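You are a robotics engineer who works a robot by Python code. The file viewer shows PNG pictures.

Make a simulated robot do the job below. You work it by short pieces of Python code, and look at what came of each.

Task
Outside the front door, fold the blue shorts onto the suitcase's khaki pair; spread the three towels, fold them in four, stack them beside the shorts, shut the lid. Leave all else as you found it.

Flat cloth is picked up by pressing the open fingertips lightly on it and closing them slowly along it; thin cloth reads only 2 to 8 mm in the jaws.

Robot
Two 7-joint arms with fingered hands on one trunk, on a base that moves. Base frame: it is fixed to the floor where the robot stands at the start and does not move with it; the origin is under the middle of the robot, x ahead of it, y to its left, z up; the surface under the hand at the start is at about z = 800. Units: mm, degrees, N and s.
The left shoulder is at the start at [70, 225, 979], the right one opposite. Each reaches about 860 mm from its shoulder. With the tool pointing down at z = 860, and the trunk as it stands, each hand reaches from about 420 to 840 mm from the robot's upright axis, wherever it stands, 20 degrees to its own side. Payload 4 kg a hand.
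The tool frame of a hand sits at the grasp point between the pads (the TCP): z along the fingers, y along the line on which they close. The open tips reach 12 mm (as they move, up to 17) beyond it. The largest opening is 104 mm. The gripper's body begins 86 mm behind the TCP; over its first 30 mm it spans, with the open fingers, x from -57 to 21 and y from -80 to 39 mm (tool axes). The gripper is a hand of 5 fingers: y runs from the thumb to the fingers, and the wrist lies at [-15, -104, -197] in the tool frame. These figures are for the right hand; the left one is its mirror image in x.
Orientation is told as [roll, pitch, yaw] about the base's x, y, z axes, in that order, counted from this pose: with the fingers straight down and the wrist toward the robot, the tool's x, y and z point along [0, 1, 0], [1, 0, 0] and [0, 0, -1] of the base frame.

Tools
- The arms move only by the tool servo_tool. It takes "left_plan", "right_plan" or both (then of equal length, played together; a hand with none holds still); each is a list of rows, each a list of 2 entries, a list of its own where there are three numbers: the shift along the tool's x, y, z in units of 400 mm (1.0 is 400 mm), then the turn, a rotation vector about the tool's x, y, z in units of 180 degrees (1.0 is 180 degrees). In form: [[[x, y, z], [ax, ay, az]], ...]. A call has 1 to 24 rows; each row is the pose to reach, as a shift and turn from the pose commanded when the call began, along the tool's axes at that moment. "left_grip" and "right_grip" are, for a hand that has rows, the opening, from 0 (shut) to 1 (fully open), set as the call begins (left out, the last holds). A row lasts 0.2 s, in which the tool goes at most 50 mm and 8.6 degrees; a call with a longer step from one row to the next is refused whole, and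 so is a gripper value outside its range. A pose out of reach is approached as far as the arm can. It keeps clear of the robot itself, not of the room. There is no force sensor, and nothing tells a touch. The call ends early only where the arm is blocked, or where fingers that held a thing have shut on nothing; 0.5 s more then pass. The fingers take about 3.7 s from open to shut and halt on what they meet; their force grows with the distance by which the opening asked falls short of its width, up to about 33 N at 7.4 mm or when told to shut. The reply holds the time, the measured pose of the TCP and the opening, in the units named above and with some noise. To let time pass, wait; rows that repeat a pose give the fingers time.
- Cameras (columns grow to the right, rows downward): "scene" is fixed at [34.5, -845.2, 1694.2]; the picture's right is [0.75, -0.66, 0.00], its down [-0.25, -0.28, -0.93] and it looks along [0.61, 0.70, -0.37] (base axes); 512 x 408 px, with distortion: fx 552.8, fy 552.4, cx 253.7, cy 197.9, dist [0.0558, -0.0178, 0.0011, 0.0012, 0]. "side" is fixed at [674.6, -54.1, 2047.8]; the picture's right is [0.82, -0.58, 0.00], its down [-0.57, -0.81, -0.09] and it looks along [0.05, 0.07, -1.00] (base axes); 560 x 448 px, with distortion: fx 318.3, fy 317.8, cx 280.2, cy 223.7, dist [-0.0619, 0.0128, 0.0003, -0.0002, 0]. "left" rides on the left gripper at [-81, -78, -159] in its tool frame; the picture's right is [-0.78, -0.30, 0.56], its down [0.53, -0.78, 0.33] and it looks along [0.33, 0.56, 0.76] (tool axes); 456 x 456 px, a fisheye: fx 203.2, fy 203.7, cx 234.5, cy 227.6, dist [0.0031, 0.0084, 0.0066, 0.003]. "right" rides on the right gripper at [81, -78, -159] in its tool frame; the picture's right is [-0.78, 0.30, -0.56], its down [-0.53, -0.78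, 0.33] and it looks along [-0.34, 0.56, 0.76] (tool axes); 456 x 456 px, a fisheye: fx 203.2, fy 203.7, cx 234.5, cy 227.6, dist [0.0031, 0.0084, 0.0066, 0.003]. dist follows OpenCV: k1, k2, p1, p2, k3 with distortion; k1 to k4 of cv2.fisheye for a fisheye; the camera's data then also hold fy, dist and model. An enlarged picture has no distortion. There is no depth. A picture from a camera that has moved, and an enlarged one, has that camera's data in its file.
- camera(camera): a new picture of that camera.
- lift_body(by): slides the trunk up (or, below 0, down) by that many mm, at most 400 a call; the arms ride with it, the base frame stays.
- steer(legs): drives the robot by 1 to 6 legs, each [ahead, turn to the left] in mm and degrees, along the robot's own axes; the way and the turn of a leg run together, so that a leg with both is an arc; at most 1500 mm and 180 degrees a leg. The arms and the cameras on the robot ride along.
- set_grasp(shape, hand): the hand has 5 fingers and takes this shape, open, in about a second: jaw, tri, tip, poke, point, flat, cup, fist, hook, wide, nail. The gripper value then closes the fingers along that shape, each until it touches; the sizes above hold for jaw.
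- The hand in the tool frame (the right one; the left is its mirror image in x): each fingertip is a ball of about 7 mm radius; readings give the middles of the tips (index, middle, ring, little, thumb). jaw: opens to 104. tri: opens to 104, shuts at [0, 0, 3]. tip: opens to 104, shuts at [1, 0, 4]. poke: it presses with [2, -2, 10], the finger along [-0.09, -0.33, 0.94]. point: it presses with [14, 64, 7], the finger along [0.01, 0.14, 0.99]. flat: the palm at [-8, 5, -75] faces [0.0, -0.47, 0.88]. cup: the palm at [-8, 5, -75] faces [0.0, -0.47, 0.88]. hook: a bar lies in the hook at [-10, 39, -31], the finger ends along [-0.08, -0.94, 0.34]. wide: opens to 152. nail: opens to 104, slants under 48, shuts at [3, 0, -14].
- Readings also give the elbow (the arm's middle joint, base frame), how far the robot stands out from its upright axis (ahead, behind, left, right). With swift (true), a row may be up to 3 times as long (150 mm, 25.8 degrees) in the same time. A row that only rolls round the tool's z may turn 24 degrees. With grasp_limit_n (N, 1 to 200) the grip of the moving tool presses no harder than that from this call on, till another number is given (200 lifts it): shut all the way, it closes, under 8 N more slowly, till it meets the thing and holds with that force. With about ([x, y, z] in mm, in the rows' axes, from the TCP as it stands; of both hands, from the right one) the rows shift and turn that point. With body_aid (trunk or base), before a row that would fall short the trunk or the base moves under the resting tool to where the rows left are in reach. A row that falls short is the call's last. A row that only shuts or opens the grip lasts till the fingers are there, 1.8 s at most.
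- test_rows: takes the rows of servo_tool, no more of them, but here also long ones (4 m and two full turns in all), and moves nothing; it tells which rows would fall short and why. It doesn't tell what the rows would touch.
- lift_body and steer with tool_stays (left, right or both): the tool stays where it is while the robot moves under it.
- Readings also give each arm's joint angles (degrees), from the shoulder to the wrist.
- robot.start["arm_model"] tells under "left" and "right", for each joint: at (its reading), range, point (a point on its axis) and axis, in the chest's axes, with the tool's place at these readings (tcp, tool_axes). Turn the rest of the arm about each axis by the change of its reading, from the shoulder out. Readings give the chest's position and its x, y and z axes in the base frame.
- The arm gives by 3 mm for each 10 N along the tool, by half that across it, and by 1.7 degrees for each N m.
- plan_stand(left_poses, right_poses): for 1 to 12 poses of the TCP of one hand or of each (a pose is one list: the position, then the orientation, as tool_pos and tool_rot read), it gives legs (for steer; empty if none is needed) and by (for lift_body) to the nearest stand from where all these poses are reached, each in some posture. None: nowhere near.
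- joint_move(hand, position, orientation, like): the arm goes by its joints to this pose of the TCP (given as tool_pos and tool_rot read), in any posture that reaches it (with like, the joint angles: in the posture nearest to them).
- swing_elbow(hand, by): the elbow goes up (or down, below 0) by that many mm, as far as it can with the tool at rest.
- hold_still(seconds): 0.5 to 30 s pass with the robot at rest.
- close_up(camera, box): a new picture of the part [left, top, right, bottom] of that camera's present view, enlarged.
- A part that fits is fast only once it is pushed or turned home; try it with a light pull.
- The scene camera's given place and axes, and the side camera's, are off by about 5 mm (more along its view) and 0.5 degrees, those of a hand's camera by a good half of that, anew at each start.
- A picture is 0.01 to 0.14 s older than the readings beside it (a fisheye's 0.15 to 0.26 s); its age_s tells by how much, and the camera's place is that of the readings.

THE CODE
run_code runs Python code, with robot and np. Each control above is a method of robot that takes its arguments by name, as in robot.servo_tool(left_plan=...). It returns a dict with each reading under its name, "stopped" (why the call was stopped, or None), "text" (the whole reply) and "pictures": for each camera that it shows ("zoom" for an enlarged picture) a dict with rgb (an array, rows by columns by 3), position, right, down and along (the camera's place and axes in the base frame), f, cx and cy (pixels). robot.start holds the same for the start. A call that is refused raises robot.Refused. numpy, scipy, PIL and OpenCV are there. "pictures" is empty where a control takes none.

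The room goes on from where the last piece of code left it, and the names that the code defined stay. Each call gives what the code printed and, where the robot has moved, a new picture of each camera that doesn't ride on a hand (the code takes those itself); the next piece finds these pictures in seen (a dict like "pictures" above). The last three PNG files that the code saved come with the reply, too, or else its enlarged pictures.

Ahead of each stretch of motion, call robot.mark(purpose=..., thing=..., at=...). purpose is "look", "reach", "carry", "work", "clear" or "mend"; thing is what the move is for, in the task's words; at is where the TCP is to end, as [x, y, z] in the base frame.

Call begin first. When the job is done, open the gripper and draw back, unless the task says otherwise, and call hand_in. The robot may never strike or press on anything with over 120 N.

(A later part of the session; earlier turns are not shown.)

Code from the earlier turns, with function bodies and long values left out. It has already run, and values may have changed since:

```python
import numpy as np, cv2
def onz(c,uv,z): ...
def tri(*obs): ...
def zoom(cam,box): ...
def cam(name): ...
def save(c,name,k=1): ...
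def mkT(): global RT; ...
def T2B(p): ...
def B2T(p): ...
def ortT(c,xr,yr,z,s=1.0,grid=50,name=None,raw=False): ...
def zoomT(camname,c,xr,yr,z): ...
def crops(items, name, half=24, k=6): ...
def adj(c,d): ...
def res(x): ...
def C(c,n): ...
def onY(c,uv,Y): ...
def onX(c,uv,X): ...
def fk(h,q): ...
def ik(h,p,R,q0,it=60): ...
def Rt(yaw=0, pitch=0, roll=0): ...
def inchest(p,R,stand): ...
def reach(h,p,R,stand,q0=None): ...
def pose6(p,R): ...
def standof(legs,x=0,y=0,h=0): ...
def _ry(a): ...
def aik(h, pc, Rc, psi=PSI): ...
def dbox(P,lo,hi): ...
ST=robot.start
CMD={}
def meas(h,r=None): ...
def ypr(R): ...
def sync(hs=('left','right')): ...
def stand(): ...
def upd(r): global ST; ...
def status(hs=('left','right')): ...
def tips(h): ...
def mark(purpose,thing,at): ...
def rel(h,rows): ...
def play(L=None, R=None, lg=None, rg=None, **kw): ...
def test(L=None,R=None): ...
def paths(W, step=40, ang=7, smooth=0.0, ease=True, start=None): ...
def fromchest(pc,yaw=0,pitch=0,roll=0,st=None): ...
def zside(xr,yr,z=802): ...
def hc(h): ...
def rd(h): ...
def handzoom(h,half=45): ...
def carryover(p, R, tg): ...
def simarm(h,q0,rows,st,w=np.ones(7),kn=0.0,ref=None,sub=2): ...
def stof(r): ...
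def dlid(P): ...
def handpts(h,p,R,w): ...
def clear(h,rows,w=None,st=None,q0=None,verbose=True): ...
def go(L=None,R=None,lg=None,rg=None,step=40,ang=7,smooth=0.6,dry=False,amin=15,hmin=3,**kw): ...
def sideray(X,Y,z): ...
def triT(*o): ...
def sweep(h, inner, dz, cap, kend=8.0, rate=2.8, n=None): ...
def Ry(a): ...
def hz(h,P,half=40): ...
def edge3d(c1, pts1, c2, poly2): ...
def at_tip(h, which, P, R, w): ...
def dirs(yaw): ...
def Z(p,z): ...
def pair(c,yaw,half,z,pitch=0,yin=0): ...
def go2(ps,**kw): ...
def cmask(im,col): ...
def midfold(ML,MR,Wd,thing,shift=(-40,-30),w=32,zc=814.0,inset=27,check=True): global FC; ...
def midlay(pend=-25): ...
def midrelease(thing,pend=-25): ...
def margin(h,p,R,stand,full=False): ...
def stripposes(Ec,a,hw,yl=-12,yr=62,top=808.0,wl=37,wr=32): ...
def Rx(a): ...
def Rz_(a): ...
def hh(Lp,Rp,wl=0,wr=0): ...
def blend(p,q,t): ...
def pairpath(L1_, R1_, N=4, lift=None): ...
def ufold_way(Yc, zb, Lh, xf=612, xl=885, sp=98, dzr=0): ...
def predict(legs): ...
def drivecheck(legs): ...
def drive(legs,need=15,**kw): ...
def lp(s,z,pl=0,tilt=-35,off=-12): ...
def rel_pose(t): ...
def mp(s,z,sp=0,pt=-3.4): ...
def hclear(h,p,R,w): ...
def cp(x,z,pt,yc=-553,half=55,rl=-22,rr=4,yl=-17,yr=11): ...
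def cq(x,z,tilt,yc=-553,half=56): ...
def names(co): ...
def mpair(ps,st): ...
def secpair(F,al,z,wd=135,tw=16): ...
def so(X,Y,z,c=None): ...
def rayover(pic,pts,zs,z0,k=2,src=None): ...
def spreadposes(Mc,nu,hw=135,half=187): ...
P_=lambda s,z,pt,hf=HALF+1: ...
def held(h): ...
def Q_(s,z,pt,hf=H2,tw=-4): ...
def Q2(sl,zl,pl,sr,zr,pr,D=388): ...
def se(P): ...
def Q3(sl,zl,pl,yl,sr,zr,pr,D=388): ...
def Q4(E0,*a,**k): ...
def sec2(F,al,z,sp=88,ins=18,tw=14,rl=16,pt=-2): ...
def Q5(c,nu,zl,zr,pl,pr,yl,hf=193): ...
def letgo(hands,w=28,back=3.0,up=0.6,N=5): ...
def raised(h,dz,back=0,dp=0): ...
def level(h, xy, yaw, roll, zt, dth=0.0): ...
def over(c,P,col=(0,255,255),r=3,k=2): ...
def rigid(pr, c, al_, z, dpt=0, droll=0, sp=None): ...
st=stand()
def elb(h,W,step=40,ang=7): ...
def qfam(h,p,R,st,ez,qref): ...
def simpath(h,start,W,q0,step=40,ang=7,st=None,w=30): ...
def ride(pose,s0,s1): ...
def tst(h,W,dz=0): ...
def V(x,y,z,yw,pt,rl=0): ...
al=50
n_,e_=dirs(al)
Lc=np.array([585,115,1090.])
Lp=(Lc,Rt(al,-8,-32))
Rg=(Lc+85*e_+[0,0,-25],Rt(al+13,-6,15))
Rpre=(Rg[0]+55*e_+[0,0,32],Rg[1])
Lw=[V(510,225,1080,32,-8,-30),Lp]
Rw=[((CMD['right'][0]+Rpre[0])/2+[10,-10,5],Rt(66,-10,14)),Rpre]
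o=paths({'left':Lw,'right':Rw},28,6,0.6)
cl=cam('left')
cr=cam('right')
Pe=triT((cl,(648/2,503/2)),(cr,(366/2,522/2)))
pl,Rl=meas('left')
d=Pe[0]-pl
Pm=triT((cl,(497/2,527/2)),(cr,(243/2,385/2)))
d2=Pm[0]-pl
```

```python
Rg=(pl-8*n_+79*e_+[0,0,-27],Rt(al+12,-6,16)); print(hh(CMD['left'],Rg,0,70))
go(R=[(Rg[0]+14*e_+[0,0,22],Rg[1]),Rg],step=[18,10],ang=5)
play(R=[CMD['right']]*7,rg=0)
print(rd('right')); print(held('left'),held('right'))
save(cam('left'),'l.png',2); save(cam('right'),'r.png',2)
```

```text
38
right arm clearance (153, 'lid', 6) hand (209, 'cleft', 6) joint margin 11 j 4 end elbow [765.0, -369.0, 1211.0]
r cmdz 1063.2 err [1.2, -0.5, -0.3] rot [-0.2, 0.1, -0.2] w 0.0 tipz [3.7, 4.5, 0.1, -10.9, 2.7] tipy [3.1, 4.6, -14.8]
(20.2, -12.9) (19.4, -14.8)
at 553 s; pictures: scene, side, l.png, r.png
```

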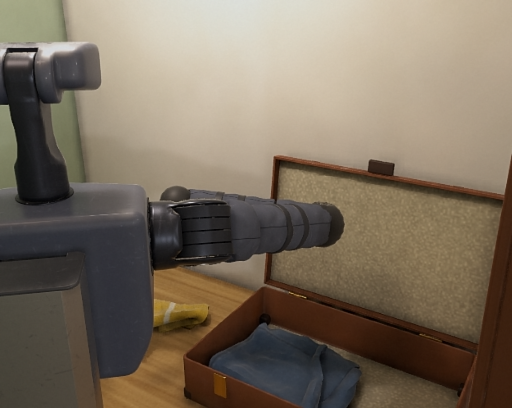

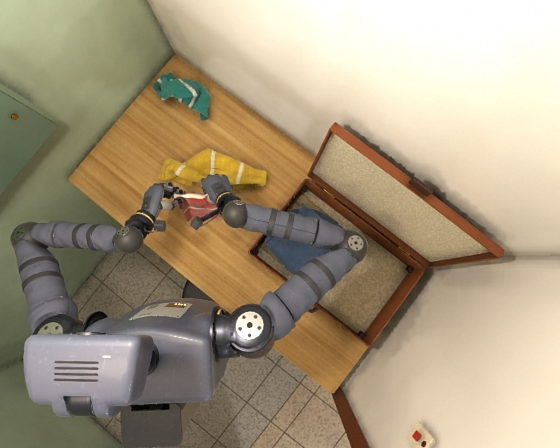

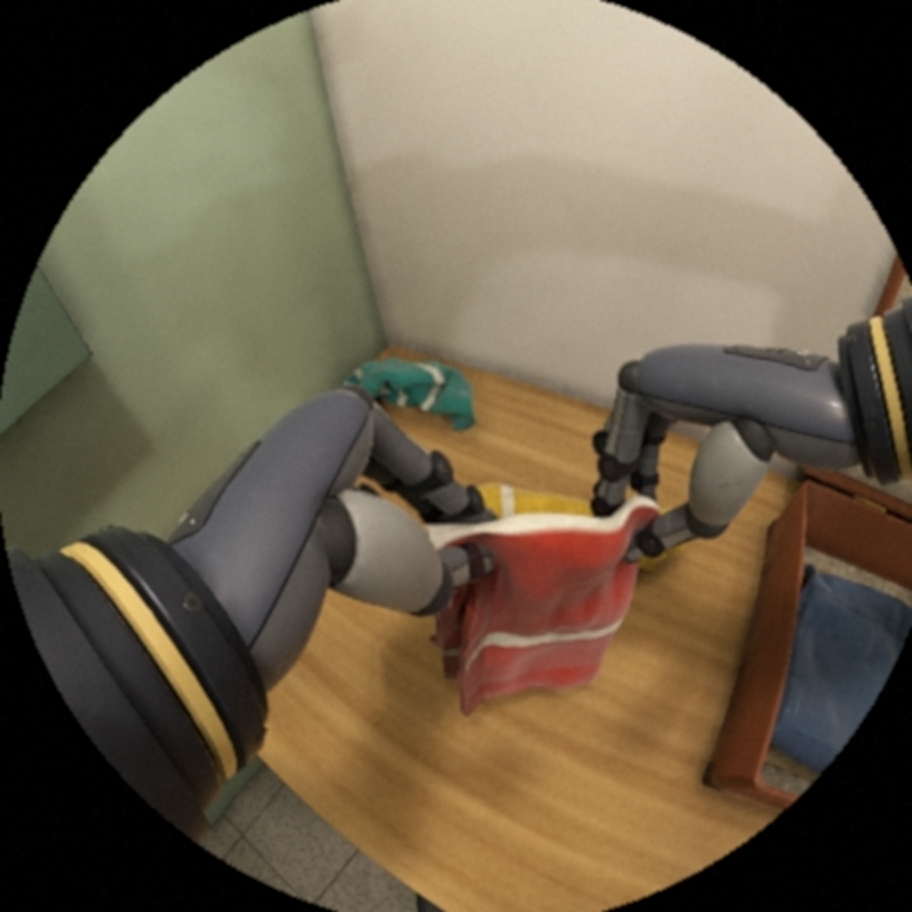

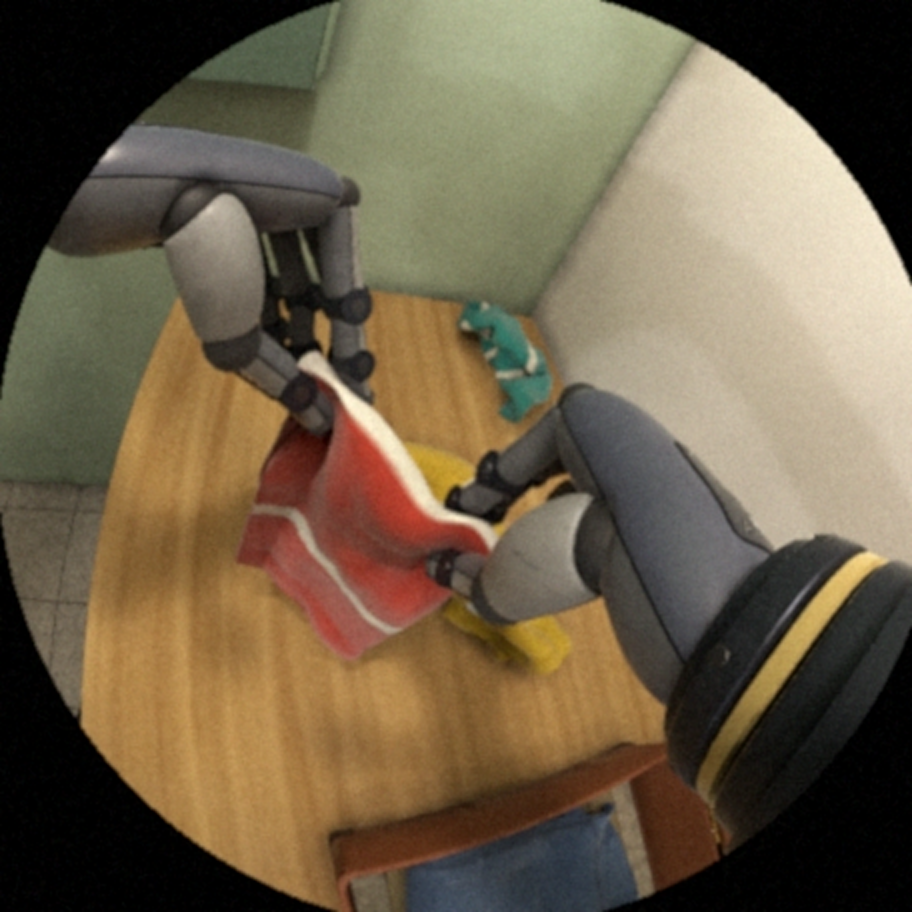

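```python
def cr_(x,z,pt,yc=-565,half=42.5,rl=-28,rr=6,yl=-9,yr=12):
    return (np.array([x,yc+half,z]),Rt(yl,pt,rl)),(np.array([x,yc-half,z]),Rt(yr,pt,rr))
print(hh(*cr_(800,840,0)),hclear('right',*cr_(815,835,0)[1],30))
for leg in ([45,-71.5],[0,-71.5],[0,-62],[45,-62],[80,-66]):
    K_=predict([leg]); K_=K_[-1] if isinstance(K_,list) else K_; print(leg,np.round(K_,1))
    for ch in (1300,1370):
        s_=(K_[0],K_[1],K_[2],ch)
        print('   ',ch,[(round(margin('left',*q[0],s_)),round(margin('right',*q[1],s_))) for q in (cr_(520,1085,-12),cr_(620,1060,-10),cr_(720,985,-6),cr_(775,890,-3),cr_(812,832,0))])
```

```text
9 {'front': 151, 'back': 29, 'cright': 9, 'wallR': 54, 'lid': 52}
[45, -71.5] [ 293.  -174.4  -29.4 1298.3]
    1300 [(-11, 6), (11, -2), (22, 7), (23, 8), (20, 9)]
    1370 [(-11, 6), (12, -2), (21, 7), (19, 8), (13, 1)]
[0, -71.5] [ 251.1 -179.   -29.4 1298.3]
    1300 [(1, 6), (16, -2), (25, 7), (24, 8), (20, 2)]
    1370 [(1, 6), (17, -2), (23, 7), (20, 8), (12, -99)]
[0, -62] [ 251.1 -179.   -19.9 1298.3]
    1300 [(-7, 6), (7, -2), (13, 7), (11, 8), (5, 9)]
    1370 [(-7, 6), (7, -2), (12, 7), (6, 8), (-99, 1)]
[45, -62] [ 293.1 -170.8  -19.9 1298.3]
    1300 [(-12, 6), (1, -2), (10, 7), (10, 8), (6, 9)]
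    1370 [(-9, 6), (3, -2), (9, 7), (6, 8), (-4, 9)]
[80, -66] [ 325.8 -167.1  -23.9 1298.3]
    1300 [(-13, 6), (1, -2), (12, 7), (13, 8), (11, 9)]
    1370 [(-11, 6), (3, -2), (12, 7), (10, 8), (5, 9)]
at 553 s; pictures: none, as the robot has not moved
```

```python
for s_ in ((251,-179,-29.5,1300),(251,-179,-38,1300),(275,-176,-35,1300)):
    print(s_)
    for q in (cr_(530,1075,-20,yc=-556,rr=3),cr_(620,1050,-18,yc=-556,rr=3),cr_(720,985,-10,yc=-556,rr=3),cr_(812,832,0,yc=-556,rr=3)):
        print('  L',margin('left',*q[0],s_,True)); print('  R',margin('right',*q[1],s_,True))
print(hh(*cr_(800,840,0,rl=-32,rr=3)),hclear('right',*cr_(815,832,0,yc=-556,rr=3)[1],30))
```

```text
(251, -179, -29.5, 1300)
  L (-3.3, {'q': [28.0, -10.0, -74.0, 114.0, -36.0, -105.0, 84.0], 'psi': 25, 'ok': None, 'E': [520.0, -163.0, 1019.0], 'd': 383, 'cm': -10, 'rm': 65})
  R (10.8, {'q': [11.0, 10.0, 23.0, 129.0, 58.0, -102.0, -29.0], 'psi': 5, 'ok': [-5.0, 100.0], 'E': [240.0, -508.0, 987.0], 'd': 312, 'cm': 110, 'rm': 32})
  L (15.1, {'q': [75.0, 5.0, -101.0, 112.0, 12.0, -99.0, 132.0], 'psi': 85, 'ok': [25.0, 120.0], 'E': [705.0, -166.0, 1212.0], 'd': 393, 'cm': 72, 'rm': 213})
  R (7.9, {'q': [21.0, 1.0, 15.0, 115.0, 41.0, -99.0, -36.0], 'psi': -5, 'ok': [-10.0, 65.0], 'E': [314.0, -483.0, 998.0], 'd': 377, 'cm': 62, 'rm': 24})
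  L (26.2, {'q': [63.0, 16.0, -89.0, 99.0, 10.0, -77.0, 119.0], 'psi': 75, 'ok': [10.0, 135.0], 'E': [709.0, -96.0, 1155.0], 'd': 447, 'cm': 150, 'rm': 169})
  R (12.8, {'q': [30.0, 5.0, -2.0, 90.0, 36.0, -83.0, -33.0], 'psi': 5, 'ok': [-10.0, 60.0], 'E': [345.0, -520.0, 1024.0], 'd': 480, 'cm': 79, 'rm': 38})
  L (22.0, {'q': [57.0, 12.0, -92.0, 62.0, 17.0, -43.0, 114.0], 'psi': 80, 'ok': [10.0, 135.0], 'E': [685.0, -110.0, 1122.0], 'd': 568, 'cm': 152, 'rm': 119})
  R (6.8, {'q': [49.0, -2.0, -8.0, 31.0, 33.0, -53.0, -46.0], 'psi': 5, 'ok': [-5.0, 130.0], 'E': [438.0, -524.0, 1100.0], 'd': 627, 'cm': 109, 'rm': 45})
(251, -179, -38, 1300)
  L (1.2, {'q': [31.0, -4.0, -73.0, 119.0, -35.0, -112.0, 88.0], 'psi': 30, 'ok': None, 'E': [557.0, -186.0, 1023.0], 'd': 359, 'cm': 4, 'rm': 59})
  R (10.8, {'q': [18.0, 4.0, 13.0, 123.0, 52.0, -103.0, -32.0], 'psi': 0, 'ok': [-10.0, 115.0], 'E': [244.0, -495.0, 993.0], 'd': 339, 'cm': 79, 'rm': 32})
  L (15.8, {'q': [91.0, 9.0, -115.0, 118.0, 25.0, -99.0, 152.0], 'psi': 105, 'ok': [25.0, 125.0], 'E': [723.0, -223.0, 1296.0], 'd': 365, 'cm': 78, 'rm': 211})
  R (7.9, {'q': [24.0, 1.0, 2.0, 108.0, 43.0, -93.0, -34.0], 'psi': 0, 'ok': [-5.0, 65.0], 'E': [286.0, -500.0, 1008.0], 'd': 407, 'cm': 60, 'rm': 24})
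  L (35.8, {'q': [74.0, 26.0, -102.0, 106.0, 15.0, -79.0, 133.0], 'psi': 90, 'ok': [5.0, 130.0], 'E': [752.0, -125.0, 1209.0], 'd': 415, 'cm': 157, 'rm': 166})
  R (12.8, {'q': [37.0, 5.0, -18.0, 81.0, 42.0, -75.0, -29.0], 'psi': 15, 'ok': [0.0, 70.0], 'E': [321.0, -549.0, 1048.0], 'd': 513, 'cm': 90, 'rm': 38})
  L (34.3, {'q': [57.0, 24.0, -93.0, 73.0, 15.0, -47.0, 122.0], 'psi': 85, 'ok': [0.0, 135.0], 'E': [721.0, -111.0, 1130.0], 'd': 539, 'cm': 183, 'rm': 119})
  R (-99, None)
(275, -176, -35, 1300)
  L (-6.2, {'q': [28.0, -10.0, -75.0, 116.0, -40.0, -110.0, 86.0], 'psi': 25, 'ok': None, 'E': [544.0, -181.0, 1017.0], 'd': 374, 'cm': -19, 'rm': 55})
  R (10.8, {'q': [13.0, 10.0, 19.0, 128.0, 58.0, -102.0, -30.0], 'psi': 5, 'ok': [-5.0, 105.0], 'E': [242.0, -503.0, 988.0], 'd': 318, 'cm': 103, 'rm': 32})
  L (12.9, {'q': [87.0, 3.0, -111.0, 116.0, 24.0, -102.0, 149.0], 'psi': 100, 'ok': [25.0, 120.0], 'E': [732.0, -221.0, 1275.0], 'd': 375, 'cm': 59, 'rm': 199})
  R (7.9, {'q': [21.0, -1.0, 11.0, 114.0, 42.0, -99.0, -37.0], 'psi': -5, 'ok': [-10.0, 70.0], 'E': [317.0, -479.0, 1000.0], 'd': 381, 'cm': 55, 'rm': 24})
  L (30.7, {'q': [62.0, 21.0, -90.0, 105.0, 8.0, -83.0, 123.0], 'psi': 75, 'ok': [5.0, 130.0], 'E': [746.0, -112.0, 1152.0], 'd': 420, 'cm': 137, 'rm': 161})
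  R (12.8, {'q': [31.0, 6.0, -9.0, 89.0, 39.0, -81.0, -31.0], 'psi': 10, 'ok': [-5.0, 60.0], 'E': [338.0, -531.0, 1028.0], 'd': 483, 'cm': 83, 'rm': 38})
  L (29.6, {'q': [55.0, 20.0, -91.0, 73.0, 13.0, -50.0, 120.0], 'psi': 80, 'ok': [5.0, 130.0], 'E': [727.0, -106.0, 1118.0], 'd': 539, 'cm': 165, 'rm': 119})
  R (6.0, {'q': [51.0, -4.0, -21.0, 30.0, 42.0, -52.0, -45.0], 'psi': 15, 'ok': [10.0, 125.0], 'E': [437.0, -530.0, 1105.0], 'd': 629, 'cm': 108, 'rm': 45})
14 {'front': 146, 'back': 30, 'cright': 22, 'wallR': 70, 'lid': 53}
at 553 s; pictures: none, as the robot has not moved
```

```python
def cr_(x,z,pt,al=0,yc=-556,half=42.5,rl=-35,rr=2,yl=-12,yr=7):
    c_=np.array([x,yc,z]); e_=dirs(al)[1]
    return (c_-half*e_,Rt(al+yl,pt,rl)),(c_+half*e_,Rt(al+yr,pt,rr))
print(hh(*cr_(800,840,0)))
res=[]
for ah in (-60,-30,0,30):
  for tn in (-68,-74,-80):
    K_=predict([[ah,tn]])
    for ch in (1240,1300):
      s_=(K_[0],K_[1],K_[2],ch)
      m0=max((mpair([cr_(528,1072,pt,al_)],s_),pt,al_) for pt in (-35,-20,-5) for al_ in (0,-14))
      m1=mpair([cr_(630,1045,-18)],s_); m2=mpair([cr_(802,832,-2)],s_)
      res.append((round(min(m0[0],m1,m2),1),ah,tn,ch,np.round(K_[:3]).tolist(),np.round(m0,1).tolist(),round(m1),round(m2)))
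for r in sorted(res,reverse=True)[:10]: print(r)
```

```text
16
(13.1, 0, -80, 1240, [251.0, -179.0, -38.0], [13.7, -5.0, -14.0], 13, 13)
(13.1, -30, -74, 1240, [223.0, -182.0, -32.0], [13.1, -5.0, -14.0], 13, 13)
(12.3, -60, -68, 1240, [195.0, -187.0, -26.0], [12.3, -5.0, -14.0], 13, 13)
(11.3, -30, -68, 1300, [223.0, -183.0, -26.0], [11.3, -5.0, 0.0], 13, 12)
(11.3, -30, -68, 1240, [223.0, -183.0, -26.0], [11.3, -5.0, 0.0], 13, 19)
(10.3, 30, -80, 1300, [279.0, -178.0, -38.0], [10.3, -5.0, -14.0], 13, 12)
(9.9, 30, -80, 1240, [279.0, -178.0, -38.0], [9.9, -5.0, -14.0], 13, 19)
(9.7, 0, -74, 1300, [251.0, -179.0, -32.0], [9.7, -5.0, -14.0], 13, 12)
(9.2, 0, -74, 1240, [251.0, -179.0, -32.0], [9.2, -5.0, -14.0], 13, 19)
(6.3, 30, -74, 1300, [279.0, -177.0, -32.0], [6.3, -5.0, -14.0], 13, 19)
at 553 s; pictures: none, as the robot has not moved
```

```python
leg=[-30,-68]; K=predict([leg]); st=stand()
carryK=cr_(545,1138,-22,-6)
carry=tuple(ride(q,K,st) for q in carryK); print([q[0].round() for q in carry],[np.round(ypr(q[1])) for q in carry])
comb=[cr_(528,1105,-12,-6),cr_(530,1072,-6,-4),cr_(600,1066,-12),cr_(660,1040,-12),cr_(712,990,-9),cr_(742,930,-5),cr_(768,885,-3),cr_(800,845,-2),cr_(806,833,-2)]
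go2([carry],step=25,ang=5,dry=True)
qL=simpath('left',CMD['left'],[carry[0]],ST['left_joint angles'],w=0); qR=simpath('right',CMD['right'],[carry[1]],ST['right_joint angles'],w=0)
simpath('left',carryK[0],[q[0] for q in comb],qL,st=K,w=0)
for ez in (1100,1050,1010):
    q,E_=qfam('right',*carry[1],st,ez,qR); print('==',E_.round(),q.round())
    print(min(min(clear('right',[ride(carry[1],st,predict([[leg[0]*f,leg[1]*f]]))],0,predict([[leg[0]*f,leg[1]*f]]),q,False)[:2]) for f in np.linspace(0.01,1,12)))
    simpath('right',carryK[1],[q_[1] for q_ in comb],q,st=K,w=0)
```

```text
[array([ 680.,   -0., 1138.]), array([ 755.,  -40., 1138.])] [array([ 50., -22., -35.]), array([ 69., -22.,   2.])]
left arm clearance (146, 'box', 0) hand (253, 'cleft', 7) joint margin 8 j 4 end elbow [378.0, 249.0, 1186.0]
right arm clearance (156, 'lid', 0) hand (178, 'lid', 7) joint margin 7 j 4 end elbow [702.0, -518.0, 1289.0]
ok 8 rows
left arm clearance (149, 'box', 0) hand (253, 'cleft', 4) joint margin 9 j 4 end elbow [378.0, 249.0, 1186.0]
   elbows [[248, 329, 1182], [378, 249, 1186]] q [70, 5, -87, 122, 5, -97, 116]
right arm clearance (157, 'lid', 0) hand (178, 'lid', 5) joint margin 7 j 4 end elbow [702.0, -518.0, 1289.0]
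   elbows [[762, -385, 1216], [711, -506, 1282]] q [65, 87, -68, 136, 55, -36, 39]
left arm clearance (107, 'cleft', 13) hand (34, 'table', 13) joint margin 18 j 6 end elbow [643.0, -98.0, 1112.0]
   elbows [[664, -140, 1178], [666, -103, 1151], [671, -60, 1142], [648, -88, 1115]] q [55, 10, -89, 55, 14, -29, 112]
== [ 668. -458. 1103.] [  9.  52.   4. 136.  59. -68.  13.]
6
right arm clearance (24, 'bell', 4) hand (21, 'cright', 13) joint margin 8 j 4 end elbow [404.0, -561.0, 1095.0]
   elbows [[121, -678, 1108], [189, -672, 1090], [291, -632, 1071], [386, -573, 1086]] q [49, 8, -35, 38, 51, -45, -28]
== [ 647. -406. 1052.] [ 12.  39.   9. 136.  57. -80.   6.]
53
right arm clearance (24, 'bell', 4) hand (21, 'cright', 13) joint margin 8 j 4 end elbow [406.0, -550.0, 1089.0]
   elbows [[159, -639, 1056], [209, -637, 1053], [300, -604, 1050], [388, -558, 1078]] q [48, 6, -27, 38, 44, -47, -30]
== [ 614. -322. 1010.] [ 16.  21.  16. 136.  51. -96.  -6.]
46
right arm clearance (24, 'bell', 4) hand (21, 'cright', 13) joint margin 8 j 4 end elbow [411.0, -531.0, 1083.0]
   elbows [[223, -577, 1012], [249, -575, 1015], [319, -555, 1028], [395, -534, 1069]] q [46, 2, -14, 38, 34, -50, -35]
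at 553 s; pictures: scene, side
```

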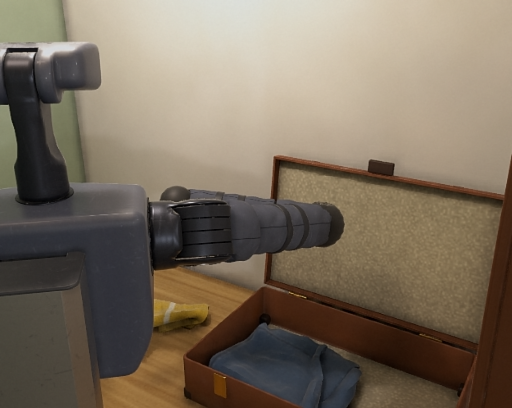

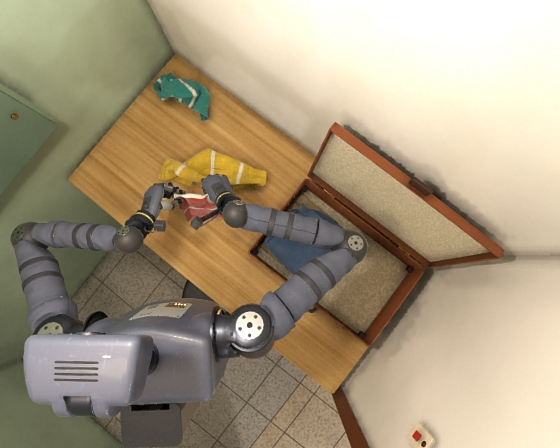

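```python
mark('carry','red towel',np.array([545,-598,1138.]))
go2([carry],step=25,ang=5)
ez=B2T(np.array(ST['right_elbow']))[2]; print(ez)
upd(robot.swing_elbow(hand='right',by=float(1040-ez))); keepc=dict(CMD); sync()
status(); print(held('left'),held('right'))
drivecheck([leg]); save(cam('left'),'l.png',2)
```

```text
left arm clearance (146, 'box', 0) hand (253, 'cleft', 7) joint margin 8 j 4 end elbow [378.0, 249.0, 1186.0]
right arm clearance (156, 'lid', 0) hand (178, 'lid', 7) joint margin 7 j 4 end elbow [702.0, -518.0, 1289.0]
1288.0000000000002
t 557.7 stand [251.0, -178.4, 42.1, 1298.5]
  left [681.0, -0.4, 1137.5] [50.1, -22.0, -35.0] err [0.0, 0.0, 0.0] w 0.0 elbow [379.0, 247.0, 1186.0] q [70, 4, -87, 122, 5, -97, 116]
  right [755.7, -40.3, 1137.3] [68.9, -21.9, 2.1] err [0.0, 0.0, 0.0] w 0.0 elbow [642.0, -396.0, 1045.0] q [12, 36, 10, 136, 56, -82, 4]
(20.1, -12.8) (19.3, -14.1)
drive ends [223.0, -182.0, -26.0, 1299.0] clearance {'left': (207, 0, np.float64(1.0)), 'right': (54, 0, np.float64(1.0))}
at 558 s; pictures: scene, side, l.png
```

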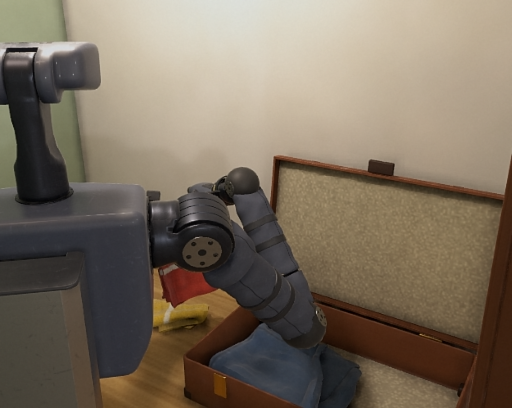

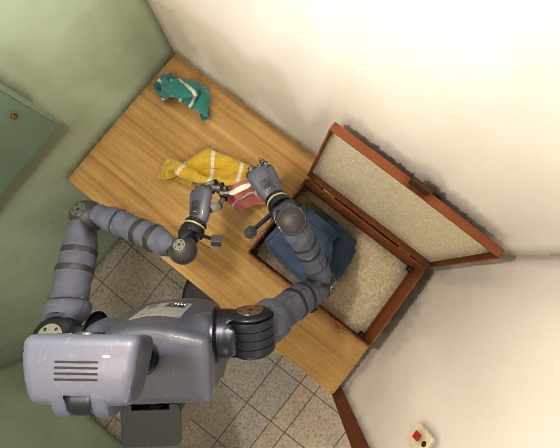

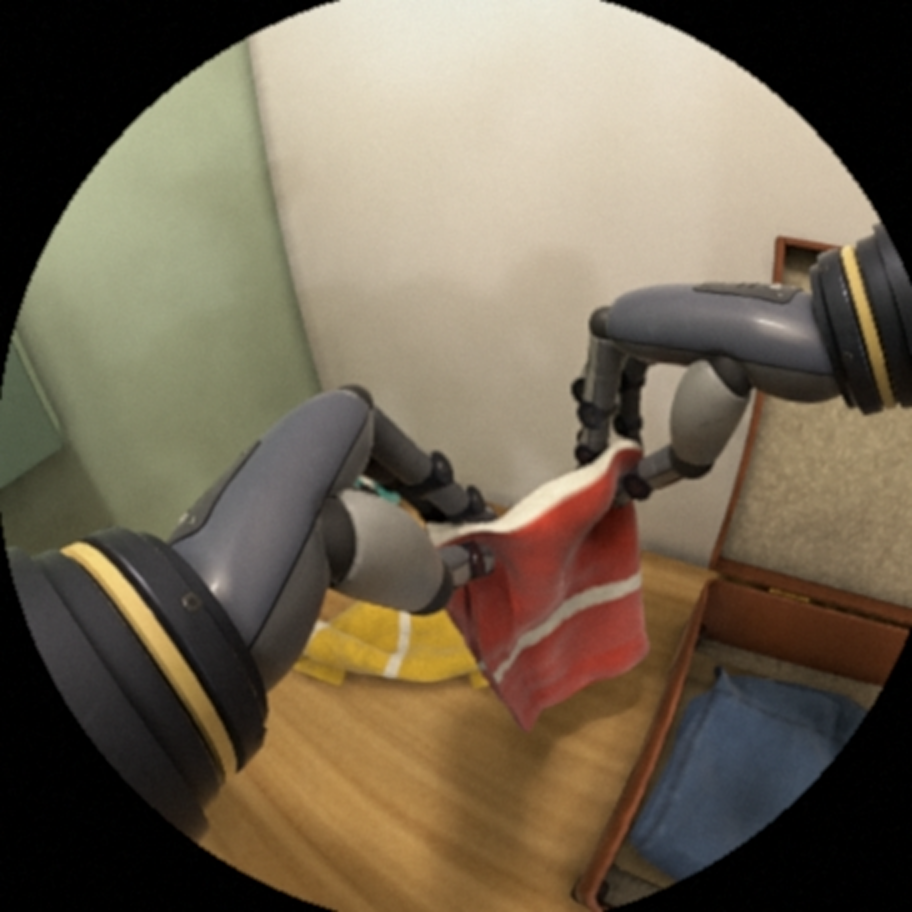

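```python
drive([leg]); status(); print(held('left'),held('right'))
cl=cam('left'); cr=cam('right'); save(cl,'l.png',2); save(cr,'r.png',2)
c2=C(zoom('scene',[250,180,512,408]),'scene'); save(c2,'a.png',1.6)
```

```text
drive ends [223.0, -182.0, -26.0, 1299.0] clearance {'left': (207, 0, np.float64(1.0)), 'right': (54, 0, np.float64(1.0))}
t 561.9 stand [222.5, -183.0, -26.3, 1298.4]
  left [545.6, -517.4, 1137.7] [-18.0, -22.1, -35.1] err [0.0, 0.0, 0.0] w 0.0 elbow [666.0, -146.0, 1186.0] q [70, 4, -88, 122, 4, -98, 116]
  right [536.1, -601.5, 1137.1] [0.6, -22.0, 2.0] err [0.0, 0.0, 0.0] w 0.0 elbow [162.0, -627.0, 1045.0] q [12, 36, 10, 136, 56, -82, 4]
(19.6, -14.2) (19.8, -13.4)
at 563 s; pictures: scene, side, l.png, r.png, a.png
```

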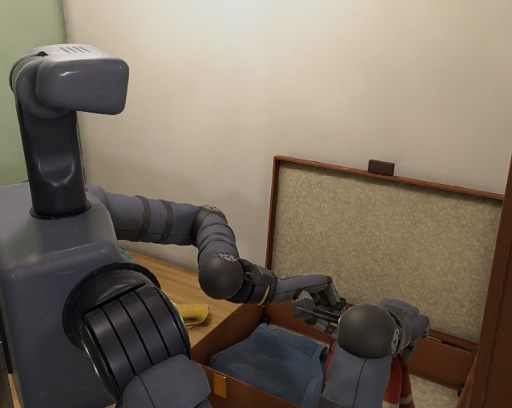

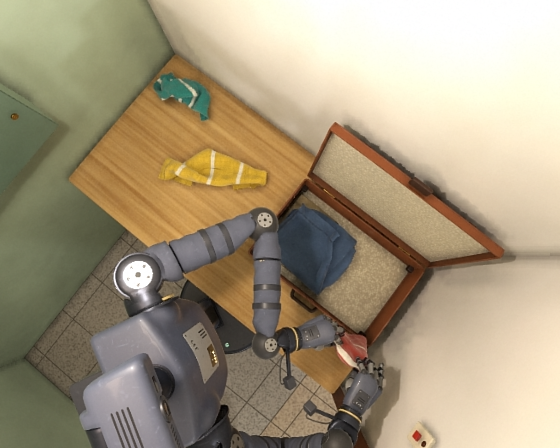

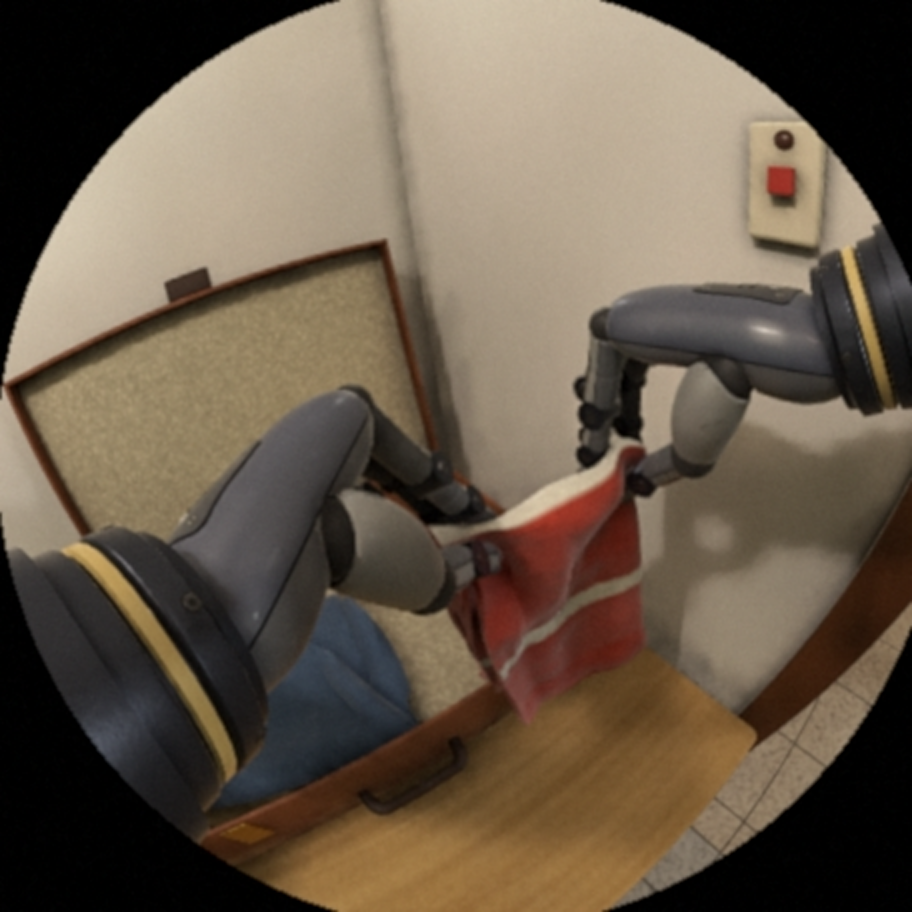

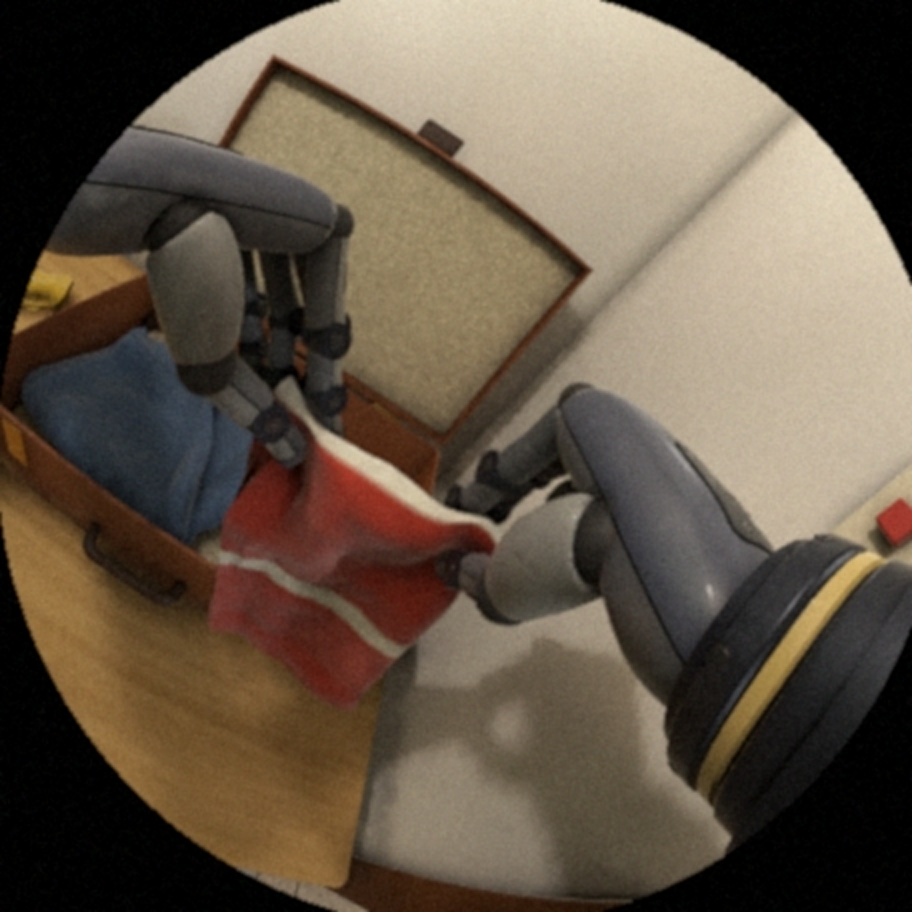

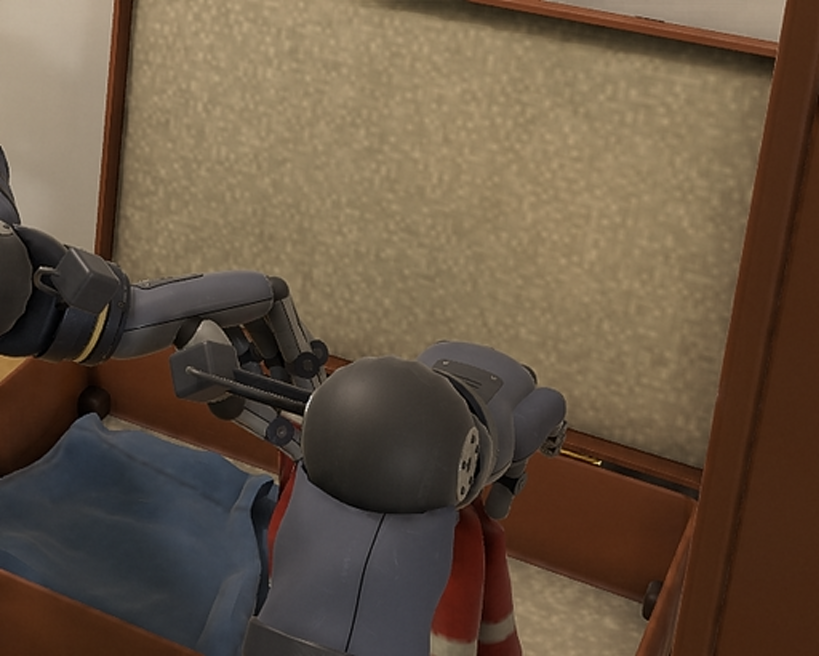

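```python
print(triT((cl,(528/2,722/2)),(cr,(210/2,625/2))), triT((cl,(645/2,648/2)),(cr,(352/2,705/2))))
print('bell button',triT((cl,(781/2,181/2)),(cr,(897/2,523/2))))
c=zside((470,640),(-660,-470),960); save(c,'a.png',1.5)
go2(comb,step=22,ang=5,dry=True)
```

```text
(array([ 503.4, -515.1,  960.5]), array([2.1, 2.1])) (array([ 492.1, -634.2,  954.9]), array([1.8, 1.8]))
bell button (array([ 506. , -760.9, 1301.8]), array([1.2, 1.2]))
left arm clearance (107, 'cleft', 22) hand (34, 'table', 22) joint margin 18 j 6 end elbow [644.0, -97.0, 1112.0]
right arm clearance (24, 'bell', 6) hand (21, 'cright', 22) joint margin 8 j 4 end elbow [407.0, -546.0, 1092.0]
ok 23 rows
at 563 s; pictures: scene, side, a.png
```

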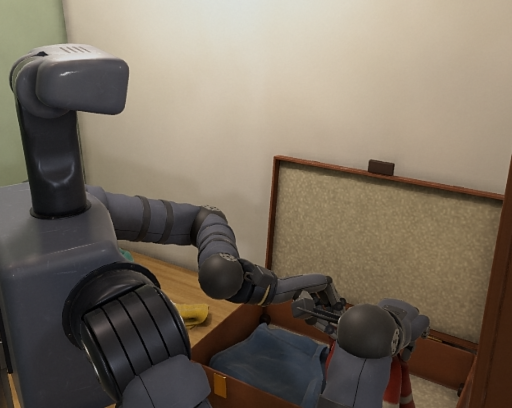

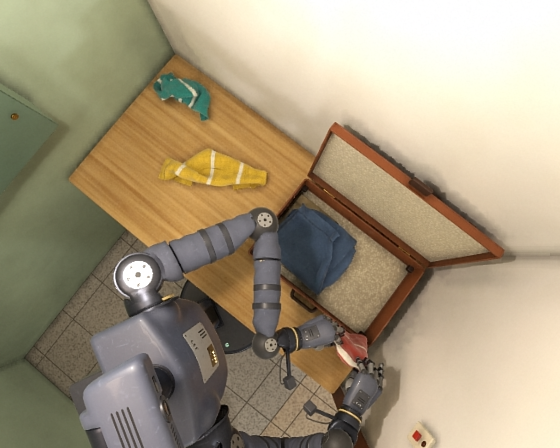

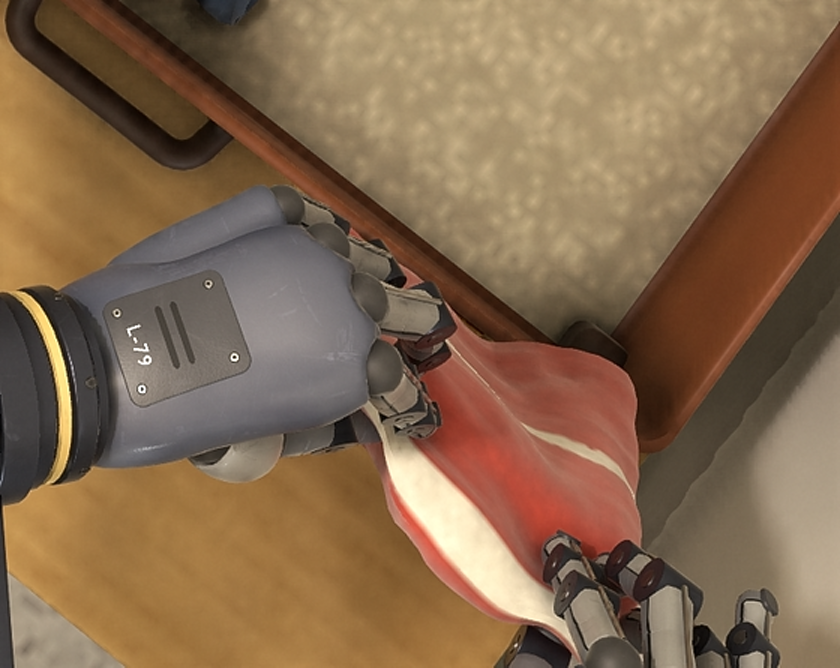

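```python
for uv in ((632,385),(590,350),(480,338),(410,275)): print(uv,B2T(onz(c,(uv[0]/1.5,uv[1]/1.5),950)).round())
st=stand()
for x in (505,495,485):
    for al_ in (-6,-16):
        print(x,al_,[(pt,round(margin('left',*cr_(x,1075,pt,al_,yc=-562)[0],st)),round(margin('right',*cr_(x,1075,pt,al_,yc=-562)[1],st))) for pt in (-12,-4,4,12)])
```

```text
(632, 385) [ 592. -649.  950.]
(590, 350) [ 592. -626.  950.]
(480, 338) [ 568. -587.  950.]
(410, 275) [ 570. -549.  950.]
505 -6 [(-12, 7, 8), (-4, 13, 11), (4, 15, 13), (12, 16, 10)]
505 -16 [(-12, 16, 3), (-4, 19, 6), (4, 19, 11), (12, 20, 10)]
495 -6 [(-12, 4, 7), (-4, 10, 10), (4, 13, 13), (12, 15, 10)]
495 -16 [(-12, 13, 2), (-4, 17, 5), (4, 18, 9), (12, 19, 12)]
485 -6 [(-12, 1, 6), (-4, 7, 8), (4, 12, 12), (12, 14, 10)]
485 -16 [(-12, 10, 1), (-4, 16, 4), (4, 17, 8), (12, 18, 12)]
at 563 s; pictures: none, as the robot has not moved
```

```python
comb1=[cr_(500,1120,0,-13,yc=-560),cr_(495,1060,4,-13,yc=-560),cr_(577,1056,-4,-5),cr_(640,1040,-6),cr_(695,1000,-5),cr_(722,955,-3)]
mark('carry','red towel',np.array([800,-598,832.]))
go2(comb1,step=20,ang=5)
print(held('left'),held('right'))
save(cam('left'),'l.png',2); save(cam('right'),'r.png',2)
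```

```text
left arm clearance (148, 'front', 22) hand (125, 'front', 12) joint margin 18 j 6 end elbow [664.0, -59.0, 1127.0]
right arm clearance (30, 'bell', 15) hand (54, 'bell', 0) joint margin 8 j 4 end elbow [315.0, -601.0, 1057.0]
(19.7, -14.3) (19.5, -13.4)
at 568 s; pictures: scene, side, l.png, r.png
```

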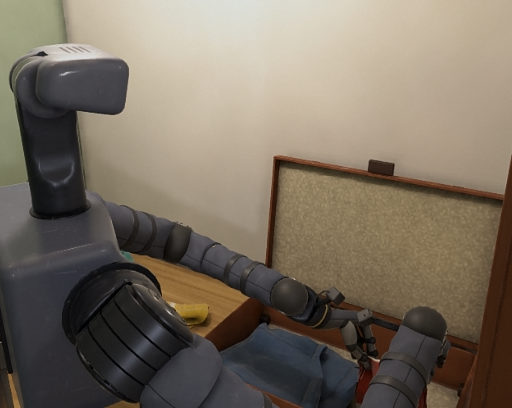

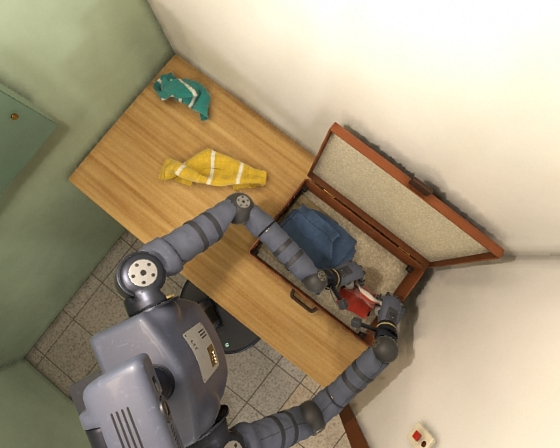

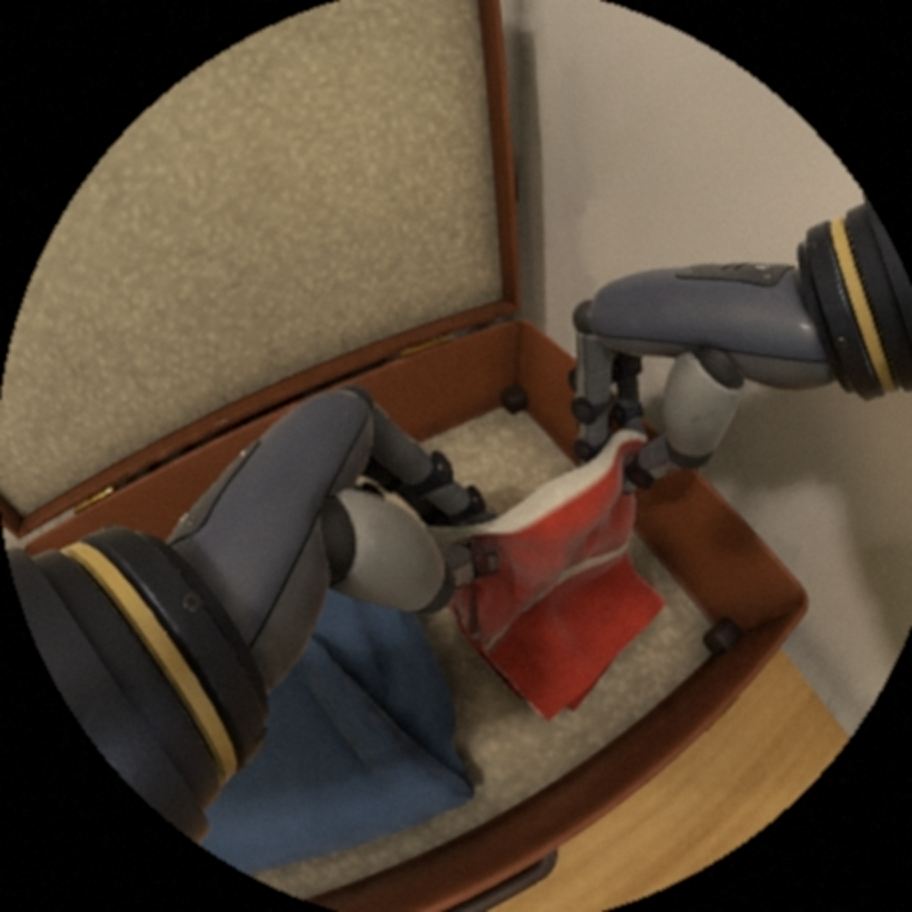

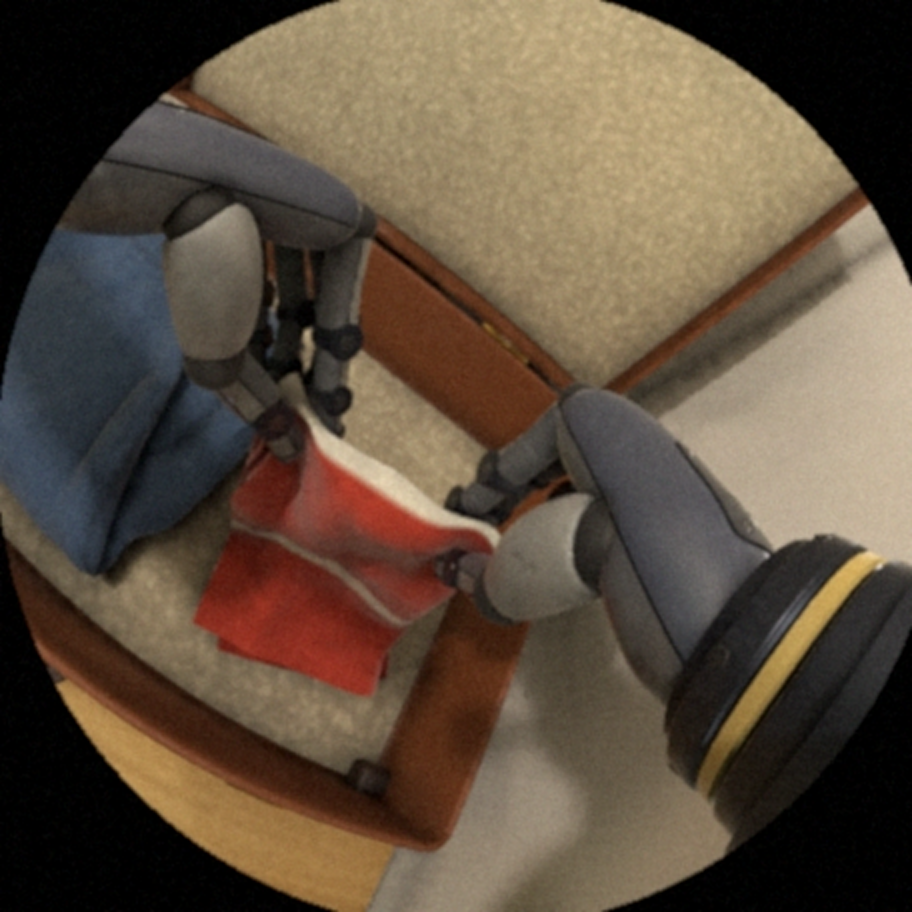

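```python
cr=cam('right'); print([B2T(onz(cr,(u/2,v/2),822)).round() for u,v in ((195,622),(374,694))])
comb2=[cr_(762,905,-1),cr_(795,858,2),cr_(812,836,4)]
go2(comb2,step=14,ang=4)
print(rd('left')); print(rd('right'))
save(cam('left'),'l.png',2); save(cam('right'),'r.png',2)
```

```text
[array([ 619., -514.,  822.]), array([ 643., -645.,  822.])]
left arm clearance (118, 'cleft', 11) hand (32, 'back', 11) joint margin 32 j 2 end elbow [646.0, -104.0, 1118.0]
right arm clearance (56, 'wallR', 0) hand (22, 'cright', 11) joint margin 20 j 4 end elbow [443.0, -541.0, 1133.0]
l cmdz 836.0 err [0.2, -0.3, 1.5] rot [-0.2, -0.3, 0.1] w 0.0 tipz [3.9, 5.8, -2.3, -12.5, 2.3] tipy [3.1, 5.4, -14.3]
r cmdz 836.0 err [-0.2, 1.0, 1.1] rot [-0.2, 0.1, 0.3] w 0.0 tipz [3.8, 5.2, 0.1, -12.3, 2.3] tipy [2.8, 5.7, -13.4]
at 571 s; pictures: scene, side, l.png, r.png
```

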